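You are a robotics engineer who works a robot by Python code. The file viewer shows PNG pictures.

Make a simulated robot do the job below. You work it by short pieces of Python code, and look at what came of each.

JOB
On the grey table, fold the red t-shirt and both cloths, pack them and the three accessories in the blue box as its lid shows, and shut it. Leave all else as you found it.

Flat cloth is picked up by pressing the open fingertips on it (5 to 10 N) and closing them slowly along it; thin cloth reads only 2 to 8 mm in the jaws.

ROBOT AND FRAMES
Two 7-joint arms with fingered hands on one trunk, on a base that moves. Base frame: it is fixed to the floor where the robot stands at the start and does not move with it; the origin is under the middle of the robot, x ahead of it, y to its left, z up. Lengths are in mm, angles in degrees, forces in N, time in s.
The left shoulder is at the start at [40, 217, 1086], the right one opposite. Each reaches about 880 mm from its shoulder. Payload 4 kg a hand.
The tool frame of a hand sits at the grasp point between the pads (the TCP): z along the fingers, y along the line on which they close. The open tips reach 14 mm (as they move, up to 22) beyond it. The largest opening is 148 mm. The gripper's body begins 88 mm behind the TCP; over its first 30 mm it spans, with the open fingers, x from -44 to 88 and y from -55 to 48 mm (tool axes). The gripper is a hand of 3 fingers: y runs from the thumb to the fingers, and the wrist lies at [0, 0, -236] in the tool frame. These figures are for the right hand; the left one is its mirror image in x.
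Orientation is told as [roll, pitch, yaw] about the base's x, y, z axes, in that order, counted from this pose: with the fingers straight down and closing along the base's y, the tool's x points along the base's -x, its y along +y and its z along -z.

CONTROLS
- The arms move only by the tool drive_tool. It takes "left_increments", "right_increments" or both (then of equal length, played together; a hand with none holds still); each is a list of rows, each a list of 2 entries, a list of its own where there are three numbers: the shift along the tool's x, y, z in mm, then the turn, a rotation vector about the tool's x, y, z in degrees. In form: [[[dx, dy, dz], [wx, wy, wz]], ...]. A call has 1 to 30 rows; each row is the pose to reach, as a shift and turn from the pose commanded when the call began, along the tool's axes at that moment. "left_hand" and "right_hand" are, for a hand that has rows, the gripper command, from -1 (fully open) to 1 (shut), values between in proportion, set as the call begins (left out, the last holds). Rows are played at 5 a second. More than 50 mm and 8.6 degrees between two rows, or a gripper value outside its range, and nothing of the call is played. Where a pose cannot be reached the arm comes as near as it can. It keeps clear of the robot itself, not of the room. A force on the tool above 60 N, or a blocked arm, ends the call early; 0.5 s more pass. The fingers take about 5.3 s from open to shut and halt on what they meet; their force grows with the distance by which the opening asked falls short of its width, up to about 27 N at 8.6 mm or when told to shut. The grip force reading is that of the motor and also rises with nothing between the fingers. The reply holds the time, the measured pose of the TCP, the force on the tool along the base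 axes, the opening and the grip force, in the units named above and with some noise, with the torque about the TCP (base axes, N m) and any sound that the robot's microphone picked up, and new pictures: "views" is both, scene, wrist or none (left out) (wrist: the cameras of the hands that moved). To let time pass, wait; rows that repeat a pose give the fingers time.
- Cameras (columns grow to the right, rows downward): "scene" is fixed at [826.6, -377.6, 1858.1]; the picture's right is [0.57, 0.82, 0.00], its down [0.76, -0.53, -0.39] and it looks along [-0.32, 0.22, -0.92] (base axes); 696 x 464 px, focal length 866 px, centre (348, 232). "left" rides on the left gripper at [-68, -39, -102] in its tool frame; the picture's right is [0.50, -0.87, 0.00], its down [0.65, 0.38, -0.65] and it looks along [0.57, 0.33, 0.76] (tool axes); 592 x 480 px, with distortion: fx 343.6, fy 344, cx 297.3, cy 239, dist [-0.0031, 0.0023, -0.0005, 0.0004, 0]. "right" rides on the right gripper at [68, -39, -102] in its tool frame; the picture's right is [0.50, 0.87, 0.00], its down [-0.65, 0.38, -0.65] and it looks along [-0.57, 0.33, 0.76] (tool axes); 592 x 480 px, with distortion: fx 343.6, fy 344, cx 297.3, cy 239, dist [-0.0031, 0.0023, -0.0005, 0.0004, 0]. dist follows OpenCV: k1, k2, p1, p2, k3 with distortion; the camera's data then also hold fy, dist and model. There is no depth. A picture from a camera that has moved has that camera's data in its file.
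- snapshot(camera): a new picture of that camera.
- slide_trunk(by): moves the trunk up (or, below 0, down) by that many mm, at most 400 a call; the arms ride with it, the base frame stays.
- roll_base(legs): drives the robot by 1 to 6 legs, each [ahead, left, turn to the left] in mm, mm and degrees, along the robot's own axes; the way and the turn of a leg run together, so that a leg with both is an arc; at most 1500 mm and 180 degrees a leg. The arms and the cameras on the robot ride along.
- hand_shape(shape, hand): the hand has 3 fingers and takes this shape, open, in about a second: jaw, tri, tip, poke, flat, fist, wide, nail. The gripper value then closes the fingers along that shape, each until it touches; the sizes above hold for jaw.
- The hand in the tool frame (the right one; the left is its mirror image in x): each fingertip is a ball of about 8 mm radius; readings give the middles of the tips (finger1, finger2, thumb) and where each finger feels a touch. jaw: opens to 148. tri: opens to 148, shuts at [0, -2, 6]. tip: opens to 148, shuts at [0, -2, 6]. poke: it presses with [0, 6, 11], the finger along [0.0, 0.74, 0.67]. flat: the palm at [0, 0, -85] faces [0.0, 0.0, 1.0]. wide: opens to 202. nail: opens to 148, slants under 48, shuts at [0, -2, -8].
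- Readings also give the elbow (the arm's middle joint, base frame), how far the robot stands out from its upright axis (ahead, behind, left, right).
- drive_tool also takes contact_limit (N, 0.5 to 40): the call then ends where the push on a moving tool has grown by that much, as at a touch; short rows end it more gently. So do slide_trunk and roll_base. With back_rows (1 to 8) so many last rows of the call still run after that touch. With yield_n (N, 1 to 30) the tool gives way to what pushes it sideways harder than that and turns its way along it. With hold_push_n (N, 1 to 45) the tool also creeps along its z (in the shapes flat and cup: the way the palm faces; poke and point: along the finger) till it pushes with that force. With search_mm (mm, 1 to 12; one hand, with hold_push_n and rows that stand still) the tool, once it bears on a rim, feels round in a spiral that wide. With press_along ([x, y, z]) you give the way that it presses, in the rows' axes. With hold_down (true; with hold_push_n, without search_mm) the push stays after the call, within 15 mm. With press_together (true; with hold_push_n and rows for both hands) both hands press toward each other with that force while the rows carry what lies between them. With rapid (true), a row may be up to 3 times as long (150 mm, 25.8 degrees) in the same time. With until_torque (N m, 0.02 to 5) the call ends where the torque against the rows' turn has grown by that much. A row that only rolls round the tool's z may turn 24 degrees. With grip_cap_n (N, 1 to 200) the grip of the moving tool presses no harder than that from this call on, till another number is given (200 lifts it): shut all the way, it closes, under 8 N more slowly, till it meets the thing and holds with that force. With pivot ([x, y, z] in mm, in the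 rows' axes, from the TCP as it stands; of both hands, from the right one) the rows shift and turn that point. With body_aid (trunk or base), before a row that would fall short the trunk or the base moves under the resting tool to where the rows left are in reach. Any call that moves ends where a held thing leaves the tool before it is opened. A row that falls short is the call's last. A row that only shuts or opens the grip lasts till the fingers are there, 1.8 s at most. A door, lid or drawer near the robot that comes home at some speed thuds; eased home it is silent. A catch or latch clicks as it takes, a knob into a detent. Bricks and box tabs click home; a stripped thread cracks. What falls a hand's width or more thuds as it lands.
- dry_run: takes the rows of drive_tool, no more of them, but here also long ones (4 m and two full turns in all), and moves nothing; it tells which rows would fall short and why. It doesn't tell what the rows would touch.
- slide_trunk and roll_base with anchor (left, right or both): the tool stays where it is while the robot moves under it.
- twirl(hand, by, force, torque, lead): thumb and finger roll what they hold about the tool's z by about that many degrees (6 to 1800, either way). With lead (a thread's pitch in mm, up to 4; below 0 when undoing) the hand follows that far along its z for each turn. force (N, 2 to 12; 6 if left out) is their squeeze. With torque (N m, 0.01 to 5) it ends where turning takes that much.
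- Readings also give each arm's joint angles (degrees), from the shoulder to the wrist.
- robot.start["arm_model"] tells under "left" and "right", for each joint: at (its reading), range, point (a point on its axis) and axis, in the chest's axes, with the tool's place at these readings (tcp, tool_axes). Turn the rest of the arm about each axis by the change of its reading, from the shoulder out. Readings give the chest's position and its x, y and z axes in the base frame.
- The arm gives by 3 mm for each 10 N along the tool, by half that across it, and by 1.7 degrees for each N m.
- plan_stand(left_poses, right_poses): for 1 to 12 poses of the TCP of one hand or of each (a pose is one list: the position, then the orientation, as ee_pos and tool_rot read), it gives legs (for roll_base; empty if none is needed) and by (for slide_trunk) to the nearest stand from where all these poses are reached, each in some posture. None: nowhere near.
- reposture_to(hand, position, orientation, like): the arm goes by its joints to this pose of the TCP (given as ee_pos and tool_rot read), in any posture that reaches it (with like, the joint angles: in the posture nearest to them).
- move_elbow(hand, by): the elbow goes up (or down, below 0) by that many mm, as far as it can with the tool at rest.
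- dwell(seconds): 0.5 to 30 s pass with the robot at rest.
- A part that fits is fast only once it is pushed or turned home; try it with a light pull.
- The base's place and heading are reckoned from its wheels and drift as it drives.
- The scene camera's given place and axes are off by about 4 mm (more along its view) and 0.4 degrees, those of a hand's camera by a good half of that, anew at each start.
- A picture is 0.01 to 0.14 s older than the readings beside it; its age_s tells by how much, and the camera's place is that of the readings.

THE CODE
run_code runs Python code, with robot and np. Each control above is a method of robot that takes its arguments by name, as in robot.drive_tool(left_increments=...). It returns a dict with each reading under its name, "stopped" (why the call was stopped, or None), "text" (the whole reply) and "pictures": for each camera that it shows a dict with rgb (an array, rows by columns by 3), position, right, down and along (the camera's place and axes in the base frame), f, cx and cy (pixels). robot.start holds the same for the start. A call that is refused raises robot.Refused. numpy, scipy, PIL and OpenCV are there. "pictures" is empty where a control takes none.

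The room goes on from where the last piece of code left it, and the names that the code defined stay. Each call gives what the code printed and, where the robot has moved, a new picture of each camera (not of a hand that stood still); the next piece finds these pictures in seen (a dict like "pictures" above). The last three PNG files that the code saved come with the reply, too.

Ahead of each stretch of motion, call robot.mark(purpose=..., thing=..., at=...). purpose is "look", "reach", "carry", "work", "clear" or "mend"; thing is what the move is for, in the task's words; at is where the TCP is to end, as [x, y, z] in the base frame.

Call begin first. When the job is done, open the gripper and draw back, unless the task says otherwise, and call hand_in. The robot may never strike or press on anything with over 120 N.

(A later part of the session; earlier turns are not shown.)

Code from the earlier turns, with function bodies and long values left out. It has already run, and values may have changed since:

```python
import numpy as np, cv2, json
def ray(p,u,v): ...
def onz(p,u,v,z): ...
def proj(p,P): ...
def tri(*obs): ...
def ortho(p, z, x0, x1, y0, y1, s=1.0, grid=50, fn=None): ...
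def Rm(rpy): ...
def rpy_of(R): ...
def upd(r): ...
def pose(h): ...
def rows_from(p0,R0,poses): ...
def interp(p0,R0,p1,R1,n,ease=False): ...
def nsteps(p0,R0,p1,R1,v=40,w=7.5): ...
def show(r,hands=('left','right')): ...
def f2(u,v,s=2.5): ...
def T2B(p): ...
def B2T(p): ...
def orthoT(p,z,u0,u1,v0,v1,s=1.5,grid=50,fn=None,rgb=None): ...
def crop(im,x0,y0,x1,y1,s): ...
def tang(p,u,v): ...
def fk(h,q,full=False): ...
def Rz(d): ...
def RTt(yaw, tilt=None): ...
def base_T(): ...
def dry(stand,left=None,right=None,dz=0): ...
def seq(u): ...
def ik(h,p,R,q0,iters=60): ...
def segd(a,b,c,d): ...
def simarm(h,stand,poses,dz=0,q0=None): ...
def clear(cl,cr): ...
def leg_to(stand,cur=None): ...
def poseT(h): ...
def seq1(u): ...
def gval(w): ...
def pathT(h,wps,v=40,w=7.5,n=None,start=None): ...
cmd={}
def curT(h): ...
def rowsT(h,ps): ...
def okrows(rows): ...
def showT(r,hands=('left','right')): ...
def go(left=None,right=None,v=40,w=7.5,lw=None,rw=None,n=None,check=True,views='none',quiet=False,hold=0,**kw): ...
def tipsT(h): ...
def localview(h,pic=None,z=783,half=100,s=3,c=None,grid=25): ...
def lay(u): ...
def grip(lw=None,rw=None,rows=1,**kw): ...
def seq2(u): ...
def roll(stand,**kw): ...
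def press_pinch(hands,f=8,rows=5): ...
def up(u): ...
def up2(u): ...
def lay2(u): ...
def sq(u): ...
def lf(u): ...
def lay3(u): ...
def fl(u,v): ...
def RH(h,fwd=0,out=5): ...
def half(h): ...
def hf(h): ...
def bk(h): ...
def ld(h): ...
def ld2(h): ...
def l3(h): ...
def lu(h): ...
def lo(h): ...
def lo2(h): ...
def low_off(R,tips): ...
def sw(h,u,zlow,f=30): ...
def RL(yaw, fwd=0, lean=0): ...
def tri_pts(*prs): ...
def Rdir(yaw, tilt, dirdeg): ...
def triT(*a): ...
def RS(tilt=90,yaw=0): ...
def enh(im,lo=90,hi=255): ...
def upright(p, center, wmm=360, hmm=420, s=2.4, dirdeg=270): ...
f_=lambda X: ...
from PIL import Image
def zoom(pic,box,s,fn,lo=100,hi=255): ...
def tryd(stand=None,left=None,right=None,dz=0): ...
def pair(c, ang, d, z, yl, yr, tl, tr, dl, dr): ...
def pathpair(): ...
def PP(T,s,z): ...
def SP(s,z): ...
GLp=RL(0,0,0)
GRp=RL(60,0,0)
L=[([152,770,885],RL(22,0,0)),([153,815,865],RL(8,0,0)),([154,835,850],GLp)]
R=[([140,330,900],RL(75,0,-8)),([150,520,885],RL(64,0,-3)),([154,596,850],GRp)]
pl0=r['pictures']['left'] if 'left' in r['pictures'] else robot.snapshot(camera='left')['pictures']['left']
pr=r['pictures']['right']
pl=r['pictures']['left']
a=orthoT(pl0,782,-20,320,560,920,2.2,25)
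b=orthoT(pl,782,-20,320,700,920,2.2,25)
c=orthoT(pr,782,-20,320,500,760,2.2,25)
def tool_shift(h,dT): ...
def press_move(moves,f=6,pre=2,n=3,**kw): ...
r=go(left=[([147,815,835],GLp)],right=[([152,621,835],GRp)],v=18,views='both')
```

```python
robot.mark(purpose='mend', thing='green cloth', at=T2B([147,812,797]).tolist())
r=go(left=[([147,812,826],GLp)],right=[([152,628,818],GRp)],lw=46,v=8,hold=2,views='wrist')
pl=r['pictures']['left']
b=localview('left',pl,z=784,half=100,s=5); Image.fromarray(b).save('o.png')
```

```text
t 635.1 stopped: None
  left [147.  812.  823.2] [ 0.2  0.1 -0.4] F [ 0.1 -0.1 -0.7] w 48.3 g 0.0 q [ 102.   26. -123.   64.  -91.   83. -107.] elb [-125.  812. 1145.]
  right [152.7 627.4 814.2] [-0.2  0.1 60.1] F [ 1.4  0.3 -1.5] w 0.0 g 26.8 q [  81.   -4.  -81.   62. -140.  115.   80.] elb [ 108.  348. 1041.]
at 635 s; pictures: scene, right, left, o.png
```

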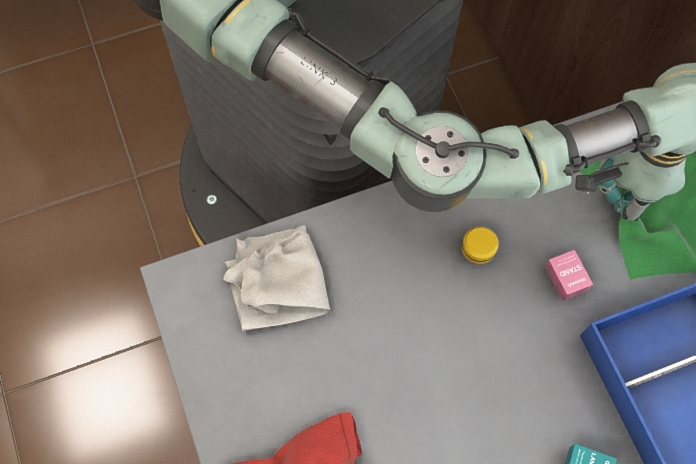

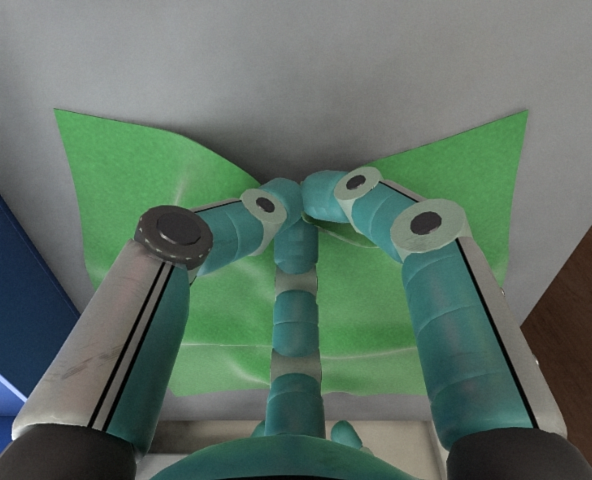

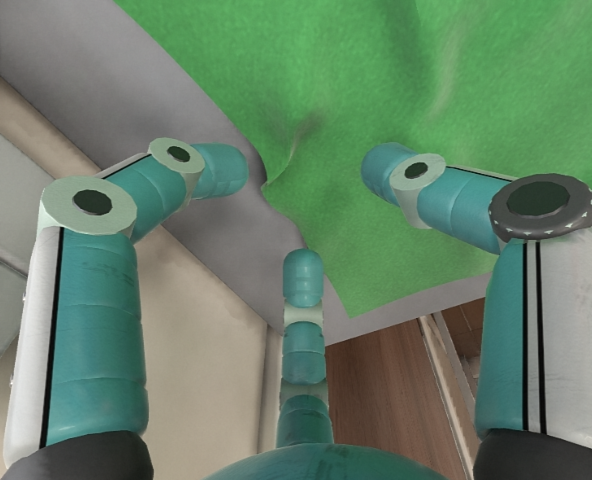

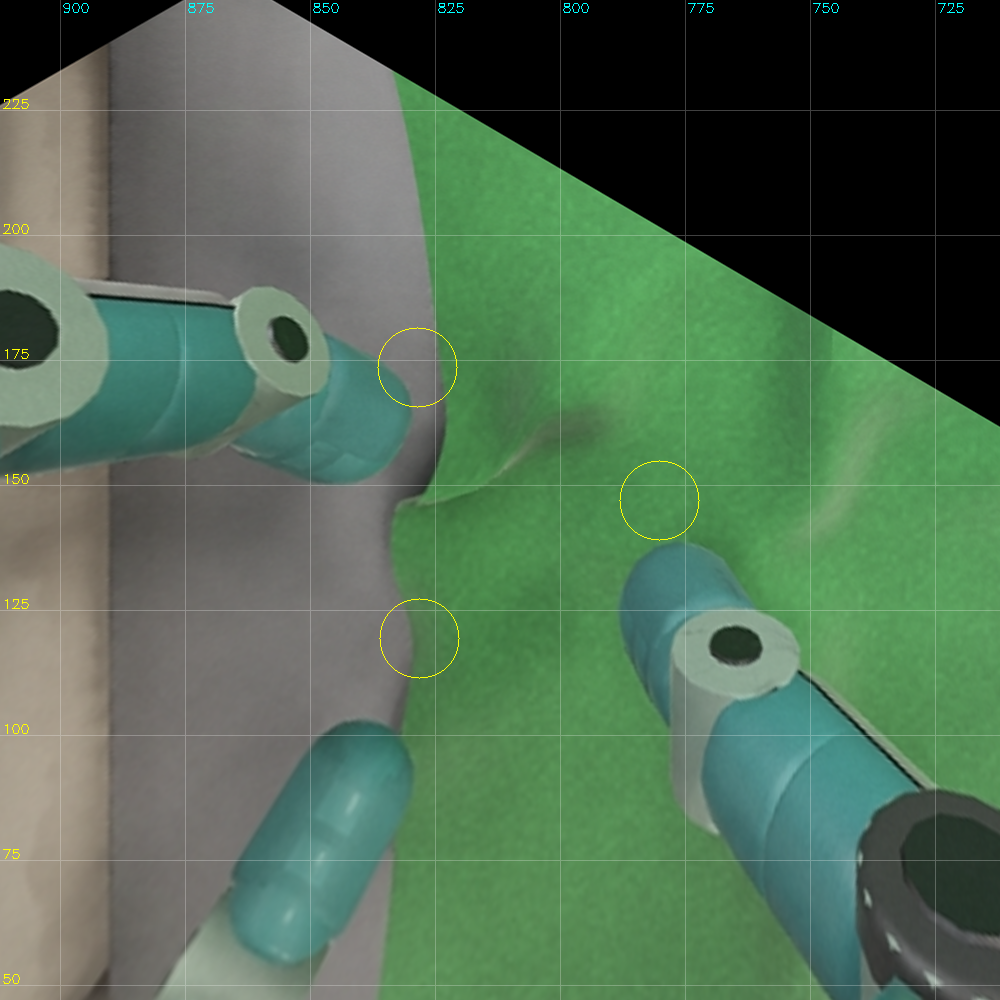

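```python
r=go(left=[([149,812,802],GLp)],v=15,quiet=True)
r=press_pinch(['left'],f=7,rows=4)
r=go(left=[([148,812,835],GLp)],right=[([152,622,835],GRp)],v=18,views='both')
print(r['left_fingertips'],r['right_fingertips'])
```

```text
t 637.1 stopped: None
  left [149.5 812.  795.4] [ 0.2 -0.2 -0.4] F [-1.   0.3 10.6] w 47.8 g 0.1 q [  99.   25. -123.   62.  -92.   81. -107.] elb [-119.  811. 1126.]
t 640.1 stopped: None
  left [149.8 811.4 795.8] [ 0.1  0.  -0.4] F [-0.4 -1.   6.5] w 0.3 g 26.9 q [  99.   25. -123.   62.  -92.   81. -107.] elb [-119.  810. 1126.]
[[[-7.9, 7.4, 5.1], [7.1, 5.1, 6.3], [-0.4, -7.1, 5.5]]]
t 641.1 stopped: None
  left [147.5 812.  831.4] [0.  0.  0.1] F [ 0.5 -0.5 -1.1] w 0.0 g 27.2 q [ 103.   26. -123.   64.  -91.   84. -108.] elb [-126.  812. 1149.]
  right [152.2 622.2 830.9] [-0.1  0.  60.1] F [ 1.4  1.2 -2.2] w 0.0 g 26.7 q [  83.   -2.  -81.   64. -140.  117.   80.] elb [ 113.  342. 1051.]
[[-7.9, 7.4, 5.1], [7.1, 5.1, 6.3], [-0.4, -7.1, 5.5]] [[9.4, 5.4, 7.2], [-8.4, 6.2, 6.8], [-0.1, -4.5, 7.0]]
at 641 s; pictures: scene, right, left
```

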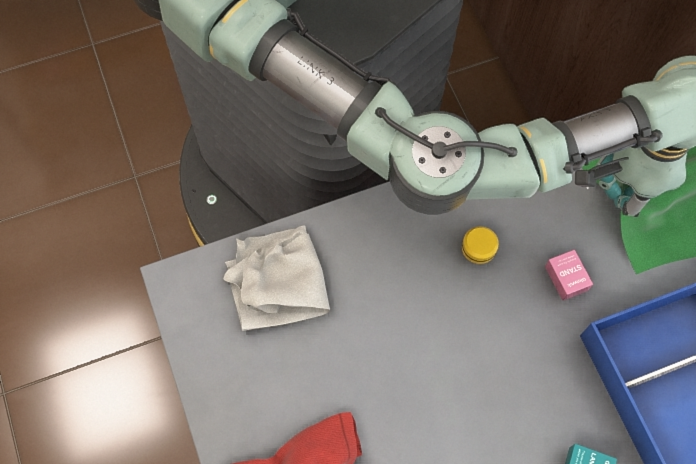

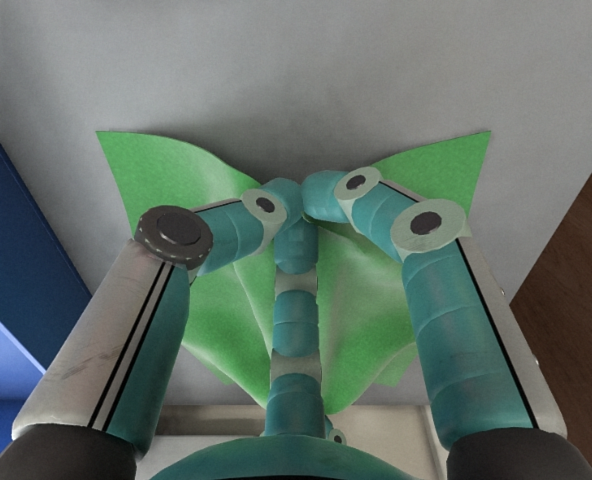

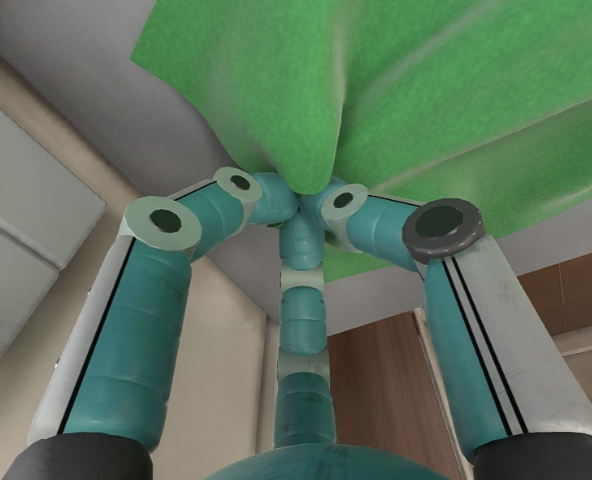

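```python
from scipy.spatial.transform import Rotation as Rot
def Rpt(dirdeg,tilt,roll=0):
    # fingers point toward table direction dirdeg, tilt from straight down; roll 0: thumb on the low/near side
    R=Rdir(dirdeg-90,tilt,dirdeg+180)
    return R@Rot.from_euler('z',roll,degrees=True).as_matrix()
print(np.round(Rpt(90,90),2)); print(np.round(RS(),2))
print(robot.start['arm_model']['right'][0] if isinstance(robot.start['arm_model']['right'],list) else {k:(v if k!='joints' else [j['range'] for j in v]) for k,v in robot.start['arm_model']['right'].items()})
```

```text
[[-1. -0.  0.]
 [ 0.  0.  1.]
 [-0.  1. -0.]]
[[-1.  0.  0.]
 [ 0.  0.  1.]
 [ 0.  1. -0.]]
{'at': [100.12, 59.88, -70.9, 127.41, -121.57, 139.02, 108.67], 'range': [[-66.0, 170.0], [-23.0, 147.0], [-147.0, 147.0], [2.0, 144.0], [-164.0, 164.0], [-164.0, 164.0], [-172.0, 172.0]], 'point': [[35.2, -145.1, 1.2], [35.2, -215.3, 1.2], [89.2, -310.1, 11.2], [237.8, -516.9, 48.7], [289.2, -448.7, 87.6], [344.3, -278.2, 147.4], [344.7, -278.3, 92.4]], 'axis': [[0.0, -1.0, 0.0012], [0.1802, -0.0011, -0.9836], [0.4936, -0.8649, 0.0914], [-0.4487, -0.1632, 0.8787], [0.292, 0.9025, 0.3167], [-0.2737, 0.8195, -0.5035], [0.0075, -0.0016, -1.0]], 'slides': [False, False, False, False, False, False, False], 'tcp': [346.1, -278.6, -88.2], 'tool_axes': [[-1.0, -0.0004, -0.0075], [-0.0004, 1.0, -0.0016], [0.0075, -0.0016, -1.0]]}
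at 641 s; pictures: none, as the robot has not moved
```

```python
def show_sim(h,st,P):
    o=simarm(h,st,P)
    for (q,err,pts),p in zip(o,P): print('    ',np.round(p[0]),np.round(q).astype(int).tolist(),round(float(err),1),'elb',np.round(pts[1]).astype(int).tolist(),'wr',np.round(pts[2]).astype(int).tolist())
Y1=[([60,560,900],Rpt(90,25)),([-12,600,815],Rpt(78,58)),([-12,655,785],Rpt(78,58)),([30,655,860],Rpt(82,55,40)),([95,655,895],Rpt(88,55,85)),([160,655,860],Rpt(90,55,120)),([190,655,820],Rpt(90,55,140))]
for st in ((-400,440,15),(-420,420,20),(-380,400,30),(-450,450,10)):
    print(st,str(tryd(st,right=Y1))[:330])
show_sim('right',(-420,420,20),Y1)
Y2=[([60,650,900],Rdir(90,20,180)),([-60,650,810],Rdir(90,75,180)),([-10,650,785],Rdir(90,75,180)),([30,650,860],Rdir(90,45,180)),([95,650,895],Rdir(90,10,180)),([190,650,815],Rdir(90,15,0))]
for st in ((-330,330,45),(-340,360,55),(-380,360,45)):
    print(st,str(tryd(st,left=Y2))[:330])
show_sim('left',(-340,360,55),Y2)
```

```text
(-400, 440, 15) right hand would fall short: row 3, 4, 5, 6, 7 (row 3: joint 5, 7 at its end (1 is at the shoulder); short by 11.0 mm and 1.0 degrees; another posture of the arm reaches the last pose; with body_aid the robot looks for a place from which the rows are in reach)
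(-420, 420, 20) right hand would fall short: row 3, 4, 5, 6, 7 (row 3: joint 5, 7 at its end (1 is at the shoulder); short by 11.0 mm and 1.0 degrees; another posture of the arm reaches the last pose; with body_aid the robot looks for a place from which the rows are in reach)
(-380, 400, 30) right hand would fall short: row 2, 3, 4, 5, 6 (row 2: joint 5, 7 at its end (1 is at the shoulder); short by 41.0 mm and 12.0 degrees; another posture of the arm reaches the last pose; with body_aid the robot looks for a place from which the rows are in reach)
(-450, 450, 10) right hand would fall short: row 5, 6, 7 (row 5: joint 5, 7 at its end (1 is at the shoulder); short by 48.0 mm and 30.0 degrees; another posture of the arm reaches the last pose; with body_aid the robot looks for a place from which the rows are in reach)
     [ 60 560 900] [66, 24, -51, 108, -147, 121, 140] 0.0 elb [39, 222, 969] wr [60, 460, 1114]
     [-12 600 815] [28, 25, -44, 129, -162, 78, 165] 9.7 elb [-92, 165, 802] wr [-54, 405, 940]
     [-12 655 785] [31, 20, -53, 119, -162, 71, 170] 30.4 elb [-83, 203, 802] wr [-54, 459, 910]
     [ 30 655 860] [32, 5, -27, 117, -162, 105, 170] 58.1 elb [-96, 291, 797] wr [3, 461, 995]
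     [ 95 655 895] [38, -7, -6, 104, -162, 124, 170] 157.9 elb [-90, 360, 824] wr [82, 448, 1026]
     [160 655 860] [39, -14, 11, 93, -162, 124, 170] 263.9 elb [-100, 396, 835] wr [132, 431, 988]
     [190 655 820] [38, -20, 22, 91, -162, 120, 170] 341.1 elb [-122, 422, 836] wr [133, 419, 950]
(-330, 330, 45) left hand would fall short: row 1, 2, 3, 4, 5, 6 (row 1: the arm would meet the other arm; short by 192.0 mm and 43.0 degrees; no clear posture reaches the last pose from here; it does with the base 200.0 mm ahead and 0.0 to the left and the trunk moved by 150.0; with body_aid the robot looks for a place from which the rows are 
(-340, 360, 55) left hand would fall short: row 1, 2, 3, 4, 5, 6 (row 1: the arm would meet the other arm; short by 315.0 mm and 44.0 degrees; no clear posture reaches the last pose from here; it does with the base 141.0 mm ahead and -141.0 to the left and the trunk moved by 150.0; with body_aid the robot looks for a place from which the rows a
(-380, 360, 45) left hand would fall short: row 1, 2, 3, 4, 5, 6 (row 1: the arm would meet the other arm; short by 246.0 mm and 48.0 degrees; no clear posture reaches the last pose from here; it does with the base 141.0 mm ahead and -141.0 to the left and the trunk moved by 150.0; with body_aid the robot looks for a place from which the rows a
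     [ 60 650 900] [107, -2, -105, 93, -106, 69, 22] 0.0 elb [-257, 783, 1188] wr [-21, 650, 1122]
     [-60 650 810] [19, 29, -56, 134, -162, 54, 8] 133.0 elb [-548, 710, 781] wr [-295, 649, 883]
     [-10 650 785] [2, 2, -31, 121, -162, 60, -41] 15.1 elb [-470, 550, 726] wr [-238, 650, 846]
     [ 30 650 860] [80, 14, -92, 119, -159, 75, 38] 0.1 elb [-336, 846, 1028] wr [-137, 650, 1027]
     [ 95 650 895] [98, -12, -95, 70, -113, 93, -1] 0.1 elb [-208, 745, 1137] wr [54, 650, 1127]
     [190 650 815] [88, -21, -114, 7, -108, 117, -43] 262.9 elb [-177, 702, 1068] wr [56, 857, 1060]
at 641 s; pictures: scene
```

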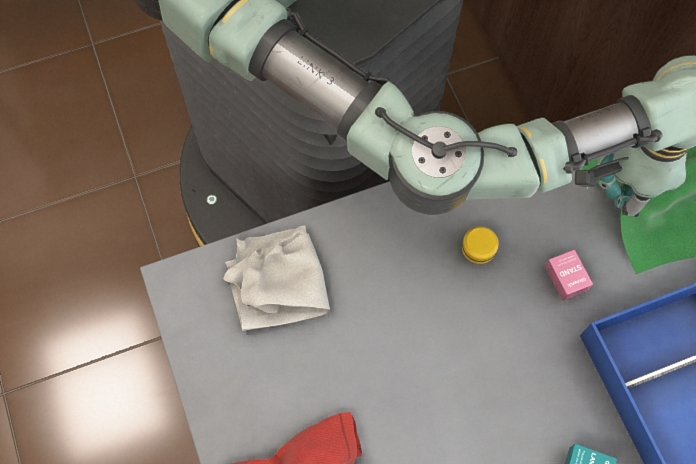

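```python
def Cpath(uc,vc,yaw=120,tf=53,dd=270):
    P=[([uc,vc+112,830],RL(yaw,0,0)),([uc,vc+112,797],RL(yaw,0,0))]
    for s,z,t in ((85,850,5),(45,882,15),(0,890,27),(-50,876,42),(-88,848,50),(-104,822,tf)):
        P.append(([uc,vc+s,z],Rdir(yaw,t,dd)))
    return P
for st in ((-322,338,24),(-340,370,20),(-380,380,20),(-400,400,15),(-380,360,28),(-420,380,25)):
    print(st,str(tryd(st,left=[([250,700,950],RL(20,10,0))]*8,right=Cpath(70,600)))[:260])
show_sim('right',(-380,380,20),Cpath(70,600))
```

```text
(-322, 338, 24) every row is in reach
(-340, 370, 20) every row is in reach
(-380, 380, 20) every row is in reach
(-400, 400, 15) right hand would fall short: row 2 (row 2: joint 2 at its end (1 is at the shoulder); short by 33.0 mm and 0.0 degrees; another posture of the arm reaches the last pose; with body_aid the robot looks for a place from which the rows are in reach)
(-380, 360, 28) left hand would fall short: row 1, 2, 3, 4, 5, 6, 7, 8 (row 1: the arm is stretched; short by 60.0 mm and 4.0 degrees; no clear posture reaches the last pose from here; it does with the base 141.0 mm ahead and -141.0 to the left and the trunk moved by -150.0; 
(-420, 380, 25) left hand would fall short: row 1, 2, 3, 4, 5, 6, 7, 8 (row 1: the arm is stretched; short by 104.0 mm and 7.0 degrees; no clear posture reaches the last pose from here; it does with the base 141.0 mm ahead and -141.0 to the left and the trunk moved by -150.0;
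     [ 70 712 830] [87, -18, -89, 45, -128, 108, 18] 0.2 elb [4, 440, 1072] wr [70, 712, 1066]
     [ 70 712 797] [83, -18, -90, 43, -129, 105, 19] 0.0 elb [0, 442, 1051] wr [70, 712, 1033]
     [ 70 685 850] [87, -7, -86, 64, -129, 107, 27] 0.1 elb [45, 386, 1073] wr [70, 664, 1085]
     [ 70 645 882] [85, 6, -79, 86, -130, 103, 36] 0.1 elb [81, 309, 1064] wr [70, 584, 1110]
     [ 70 600 890] [78, 19, -72, 104, -132, 96, 42] 0.0 elb [93, 225, 1026] wr [70, 493, 1100]
     [ 70 550 876] [63, 33, -62, 117, -133, 81, 43] 0.1 elb [70, 128, 961] wr [70, 392, 1051]
     [ 70 512 848] [51, 41, -57, 121, -129, 69, 39] 0.0 elb [33, 65, 923] wr [70, 331, 999]
     [ 70 496 822] [44, 44, -55, 121, -126, 61, 35] 0.0 elb [11, 41, 906] wr [70, 308, 964]
at 641 s; pictures: scene
```

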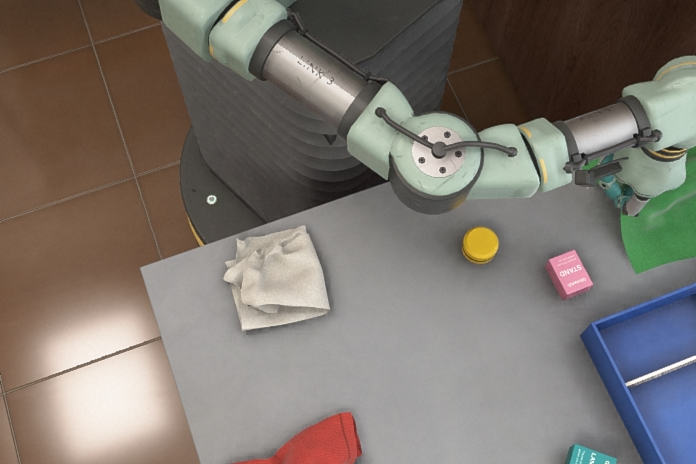

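```python
robot.mark(purpose='work', thing='green cloth', at=T2B([120,700,955]).tolist())
r=go(left=[([147,808,880],GLp),([140,790,940],GLp),([122,700,958],GLp)],right=[([150,612,880],GRp),([141,592,940],GRp),([122,502,958],GRp)],v=28,views='both')
print(r['left_fingertips'],r['right_fingertips'])
```

```text
t 643.7 stopped: None
  left [121.1 698.1 955.1] [-0.   0.1  0.1] F [ 0.5 -4.7 -0.8] w 0.0 g 26.9 q [ 118.   24. -119.   84.  -90.   93.  -92.] elb [-143.  792. 1240.]
  right [122.6 502.3 959.4] [ 0.2 -0.1 59.9] F [ 0.9  5.6 -1.8] w 0.0 g 27.0 q [  94.   16.  -75.   96. -134.  133.   86.] elb [ 158.  233. 1123.]
[[-7.5, 6.3, 4.5], [7.1, 5.1, 6.3], [-0.4, -7.1, 5.5]] [[9.4, 5.4, 7.2], [-9.8, 5.9, 7.2], [0.2, -4.5, 5.3]]
at 644 s; pictures: scene, right, left
```

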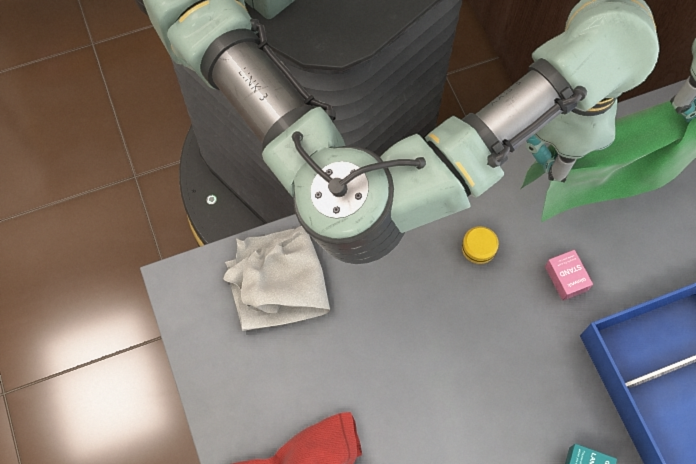

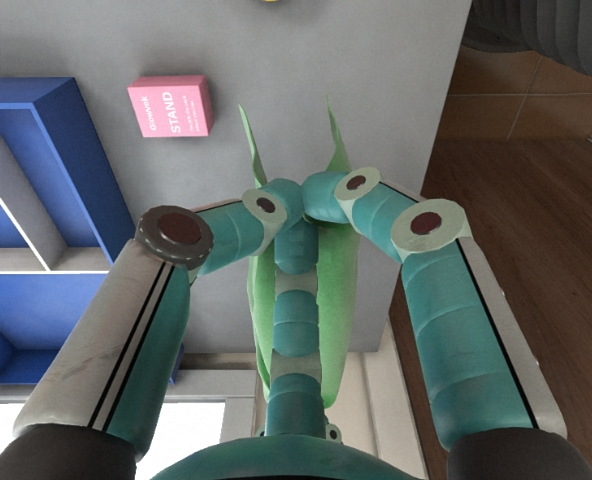

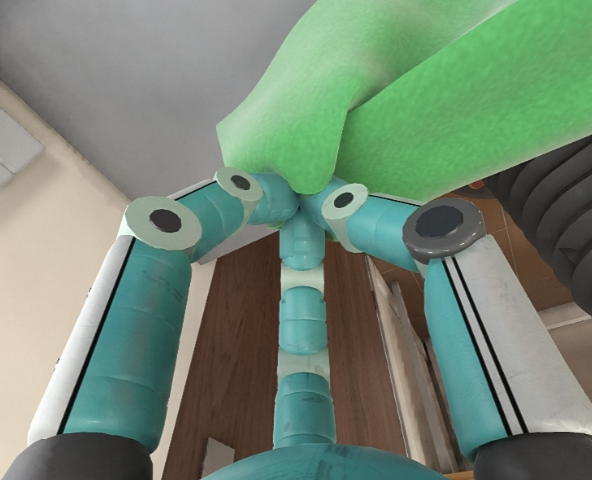

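```python
r=go(left=[([121,696,958],GLp)],right=[([122,505,958],GRp)],v=10,quiet=True)
robot.mark(purpose='work', thing='green cloth', at=T2B([-38,680,850]).tolist())
r=roll((-485,322,24))
cmd.pop('left',None); cmd.pop('right',None)
pL,RLn=poseT('left'); pR,RRn=poseT('right'); print(pL,pR)
mid=(pL+pR)/2
r=go(left=[([-42,mid[1]+95,850],GLp)],right=[([-42,mid[1]-95,850],GRp)],v=28,views='both')
```

```text
t 647.4 stopped: None
  left [-40.6 680.4 953.9] [-0.   0.1  0.1] F [ 0.5 -1.  -0.4] w 0.0 g 26.8 q [ 118.   24. -119.   84.  -90.   93.  -91.] elb [-303.  776. 1240.]
  right [-38.7 489.5 958.3] [ 0.2  0.2 59.9] F [ 1.1  1.2 -2.2] w 0.0 g 27.7 q [  94.   16.  -76.   95. -134.  133.   86.] elb [  -4.  221. 1123.]
base [-485.1  323.5   24.1]
[-40.6 680.4 953.9] [-38.7 489.5 958.3]
t 649.1 stopped: None
  left [-43.4 679.6 850.4] [0.1 0.1 0.1] F [ 0.1 -0.2 -0.5] w 0.0 g 27.1 q [ 107.   25. -120.   88.  -96.   82.  -82.] elb [-287.  789. 1180.]
  right [-42.3 490.  850.3] [ 0.1  0.2 59.8] F [ 0.9  0.7 -1.6] w 0.0 g 27.3 q [  82.   16.  -79.   99. -140.  124.   92.] elb [  -5.  215. 1046.]
at 649 s; pictures: scene, right, left
```

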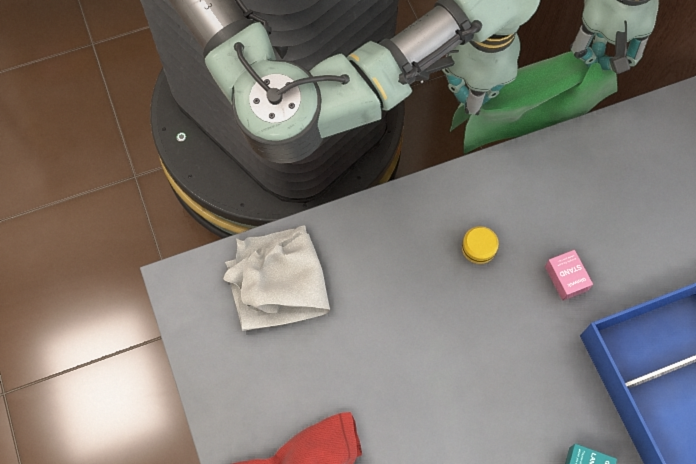

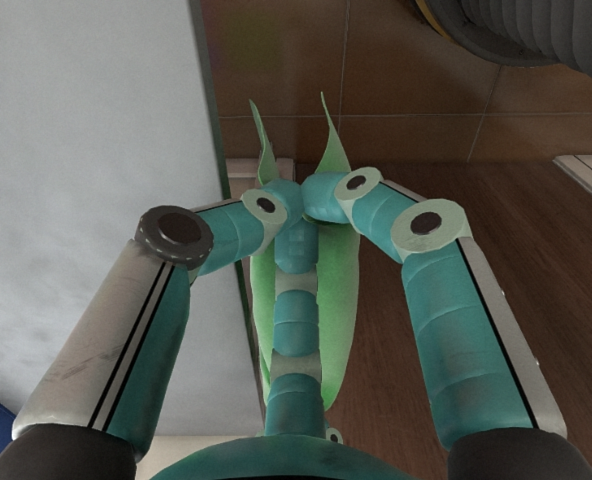

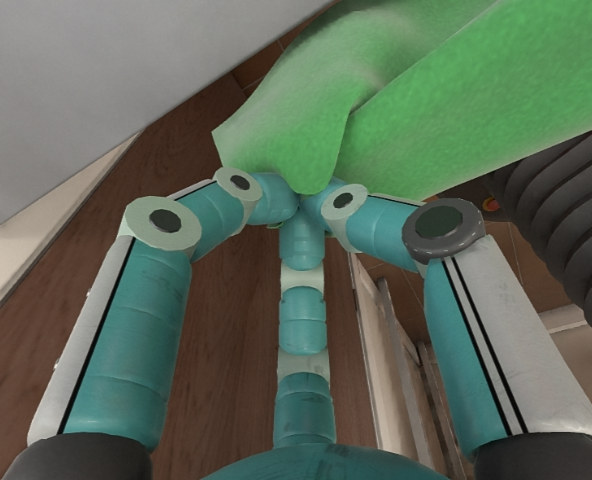

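```python
robot.mark(purpose='work', thing='green cloth', at=T2B([132,697,812]).tolist())
r=go(left=[([-25,680,828],GLp)],right=[([-25,490,828],GRp)],v=15,quiet=True)
r=roll((-335,340,24))
cmd.pop('left',None); cmd.pop('right',None)
ps=robot.snapshot(camera='scene')['pictures']['scene']
im=orthoT(ps,786,-40,220,420,780,3.5,25,fn='s.png')
```

```text
t 653.5 stopped: None
  left [122.9 693.9 828.9] [0. 0. 0.] F [ 0.7 -0.4 -0.1] w 0.0 g 26.9 q [ 104.   23. -120.   82.  -96.   81.  -84.] elb [-124.  793. 1163.]
  right [122.7 503.2 828.5] [-0.1  0.  59.8] F [ 1.1  1.2 -2.1] w 0.0 g 27.3 q [  80.   17.  -80.   96. -141.  121.   90.] elb [ 142.  225. 1034.]
base [-336.2  334.5   23.8]
at 653 s; pictures: scene, right, left, s.png
```

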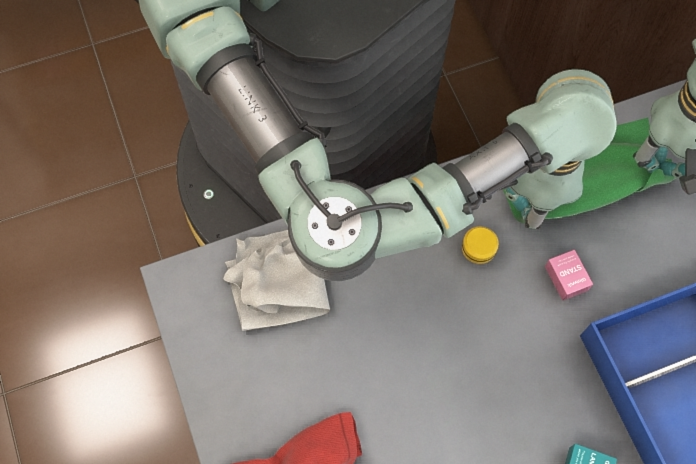

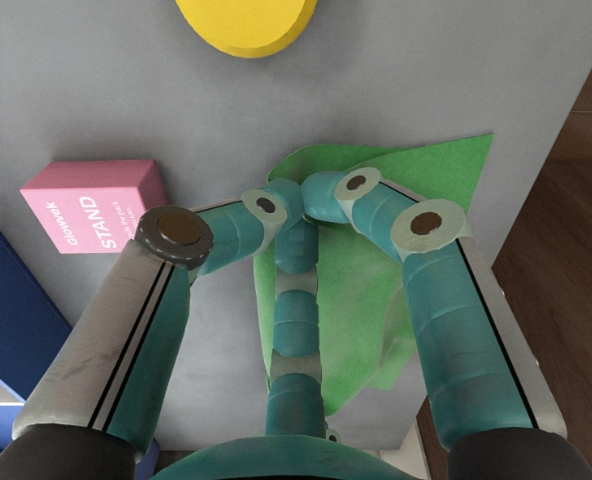

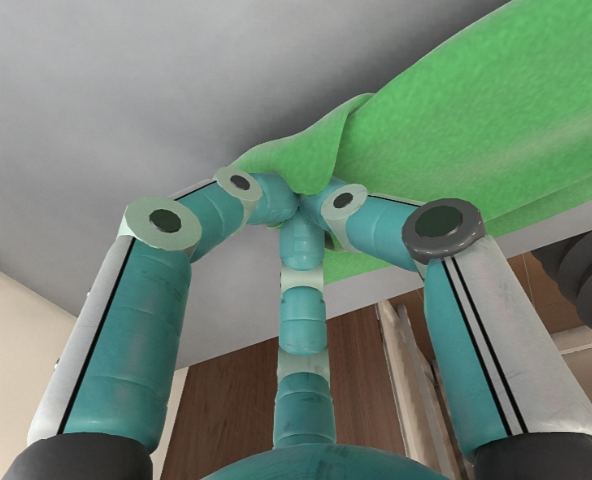

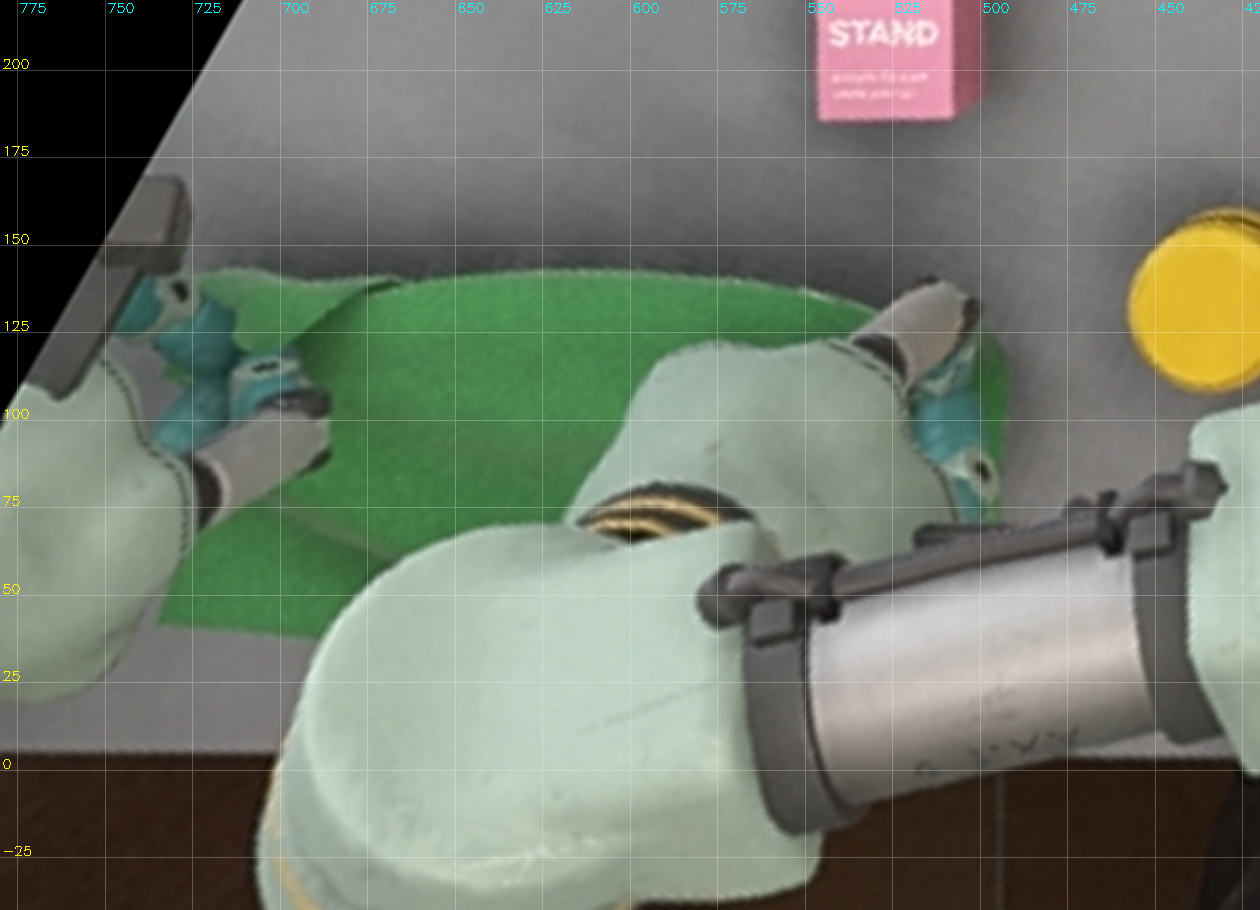

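```python
pl=robot.snapshot(camera='left')['pictures']['left']; pr=robot.snapshot(camera='right')['pictures']['right']
def zoomg(pic,box,s,fn,gam=1.0):
    a=np.array(Image.fromarray(pic['rgb']).crop(box).resize((int((box[2]-box[0])*s),int((box[3]-box[1])*s)),Image.LANCZOS)).astype(float)
    g=a[...,1]; m=(a[...,1]>a[...,0]+20)&(a[...,1]>a[...,2]+20)
    lo,hi=np.percentile(g[m],[0.5,99.8]) if m.sum()>100 else (0,255)
    out=a.copy(); v=np.clip((g-lo)/(hi-lo),0,1)*235+20
    out[m]=np.stack([v[m]*0.75,v[m],v[m]*0.7],-1)
    Image.fromarray(out.astype(np.uint8)).save(fn)
zoomg(pr,(230,110,520,430),4,'r.png'); zoomg(pl,(210,0,592,300),3.6,'l.png')
```

```text
at 653 s; pictures: r.png, l.png
```

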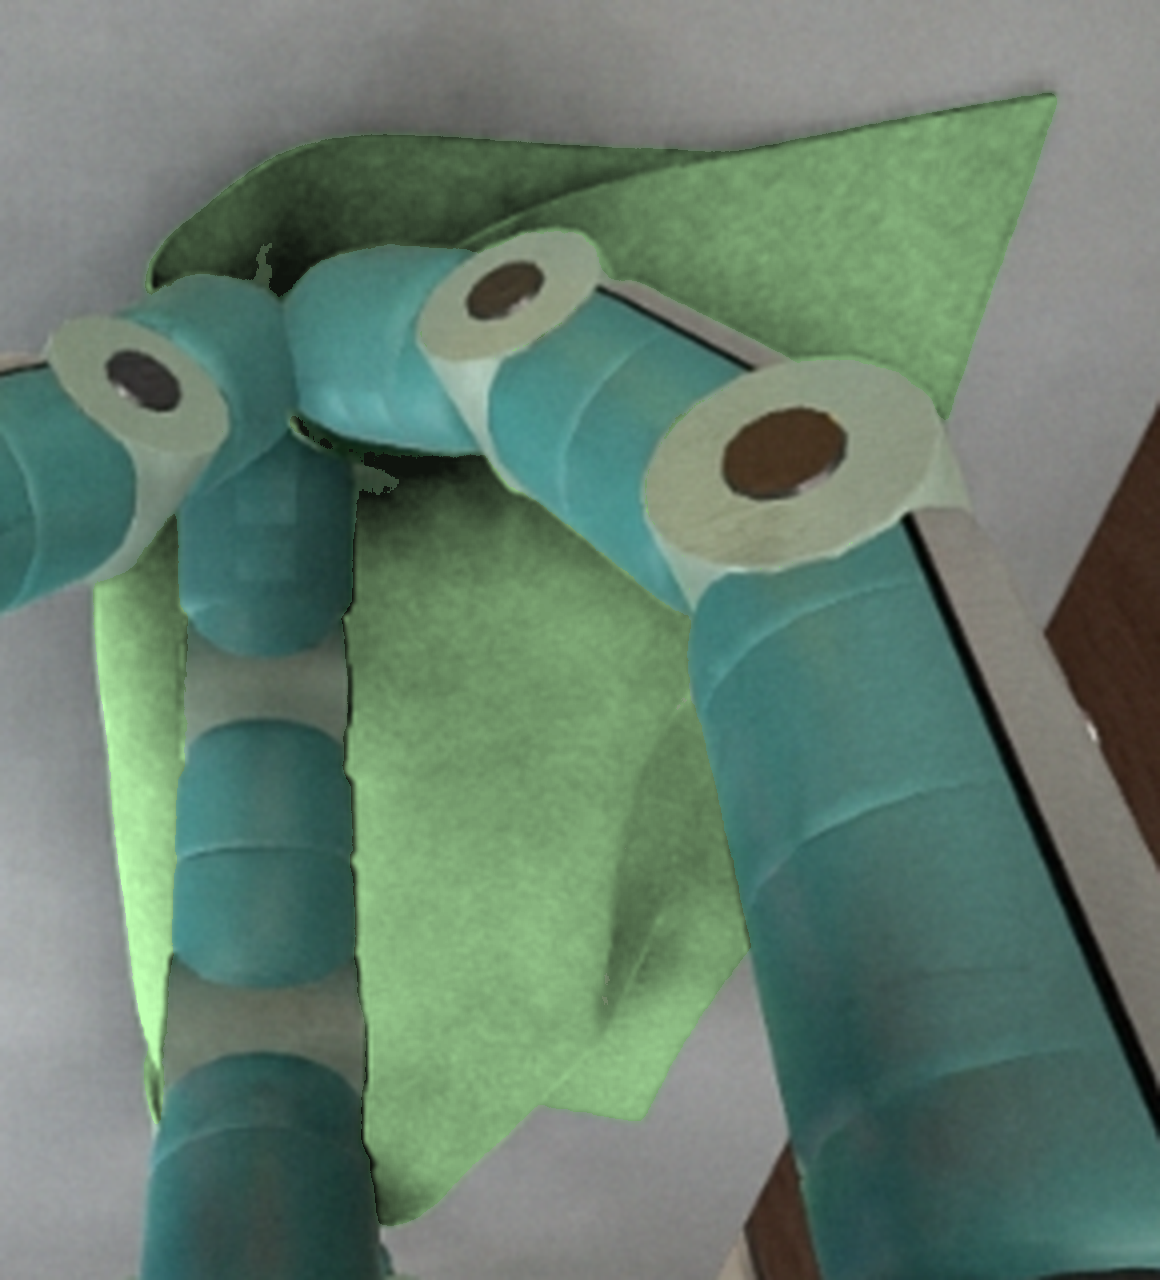

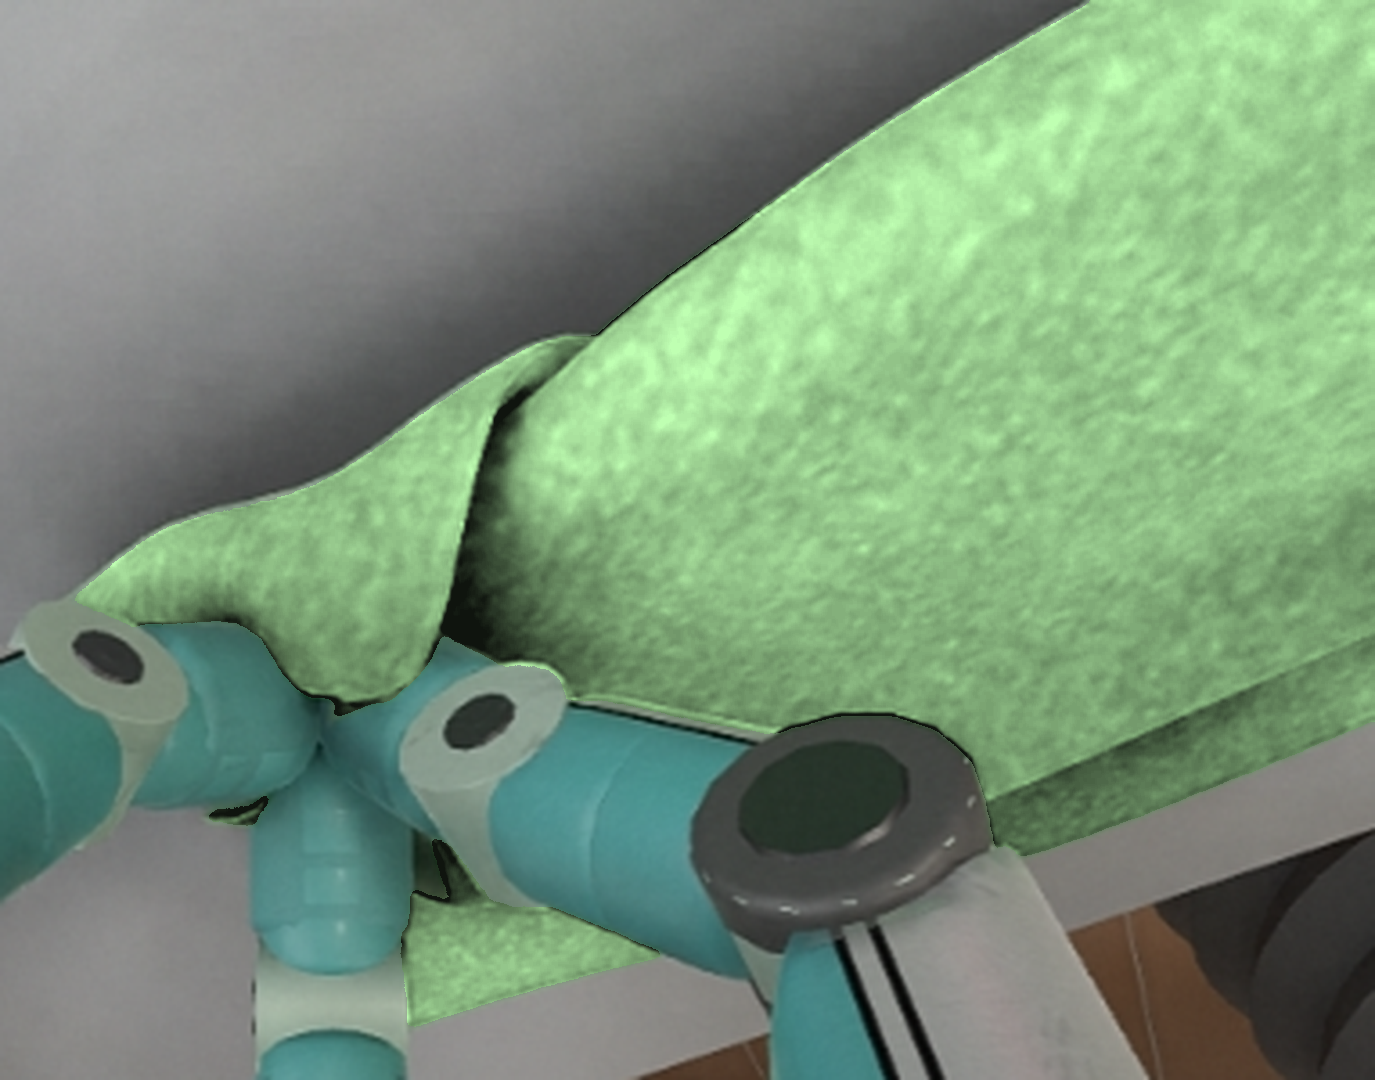

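```python
r=go(left=[([134,694,818],GLp),([141,694,806],GLp)],right=[([134,503,818],GRp),([141,503,806],GRp)],v=10,quiet=True)
robot.mark(purpose='clear', thing='green cloth', at=T2B([150,720,880]).tolist())
r=grip(lw=46,rw=46,rows=2)
r=go(left=[([144,697,835],GLp),([185,750,885],RL(35,6,0))],right=[([143,502,835],GRp),([140,490,890],RL(80,0,-5))],v=25,views='both')
ps=r['pictures']['scene']; pr=r['pictures']['right']; pl=r['pictures']['left']
im=orthoT(ps,786,-40,220,420,780,3.5,25,fn='s.png')
a=orthoT(pl,786,-20,220,560,780,3.8,25); c=orthoT(pr,786,-20,220,440,680,3.8,25)
Image.fromarray(np.hstack([a,c])).save('o.png')
```

```text
t 657.2 stopped: None
  left [141.2 693.9 806. ] [ 0.1  0.1 -0. ] F [ 0.5 -0.1 -0.7] w 45.9 g 0.0 q [ 101.   20. -120.   76.  -96.   80.  -86.] elb [-109.  782. 1143.]
  right [141.3 503.9 805.5] [-0.1  0.  59.8] F [ 1.2  0.2 -1.6] w 47.2 g 0.0 q [  78.   17.  -81.   92. -141.  118.   87.] elb [ 140.  224. 1023.]
t 659.1 stopped: None
  left [185.  750.  885.1] [-3.1 -4.9 35.1] F [-0.   0.1 -0.9] w 45.9 g 0.1 q [ 105.   21. -118.   64.  -93.   85.  -66.] elb [-116.  782. 1172.]
  right [139.8 490.4 889.7] [ 0.8 -4.9 80. ] F [ 1.2  0.9 -2.8] w 47.2 g 0.0 q [  87.   22.  -78.   99. -132.  118.   70.] elb [ 151.  193. 1078.]
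at 659 s; pictures: scene, right, left, s.png, o.png
```

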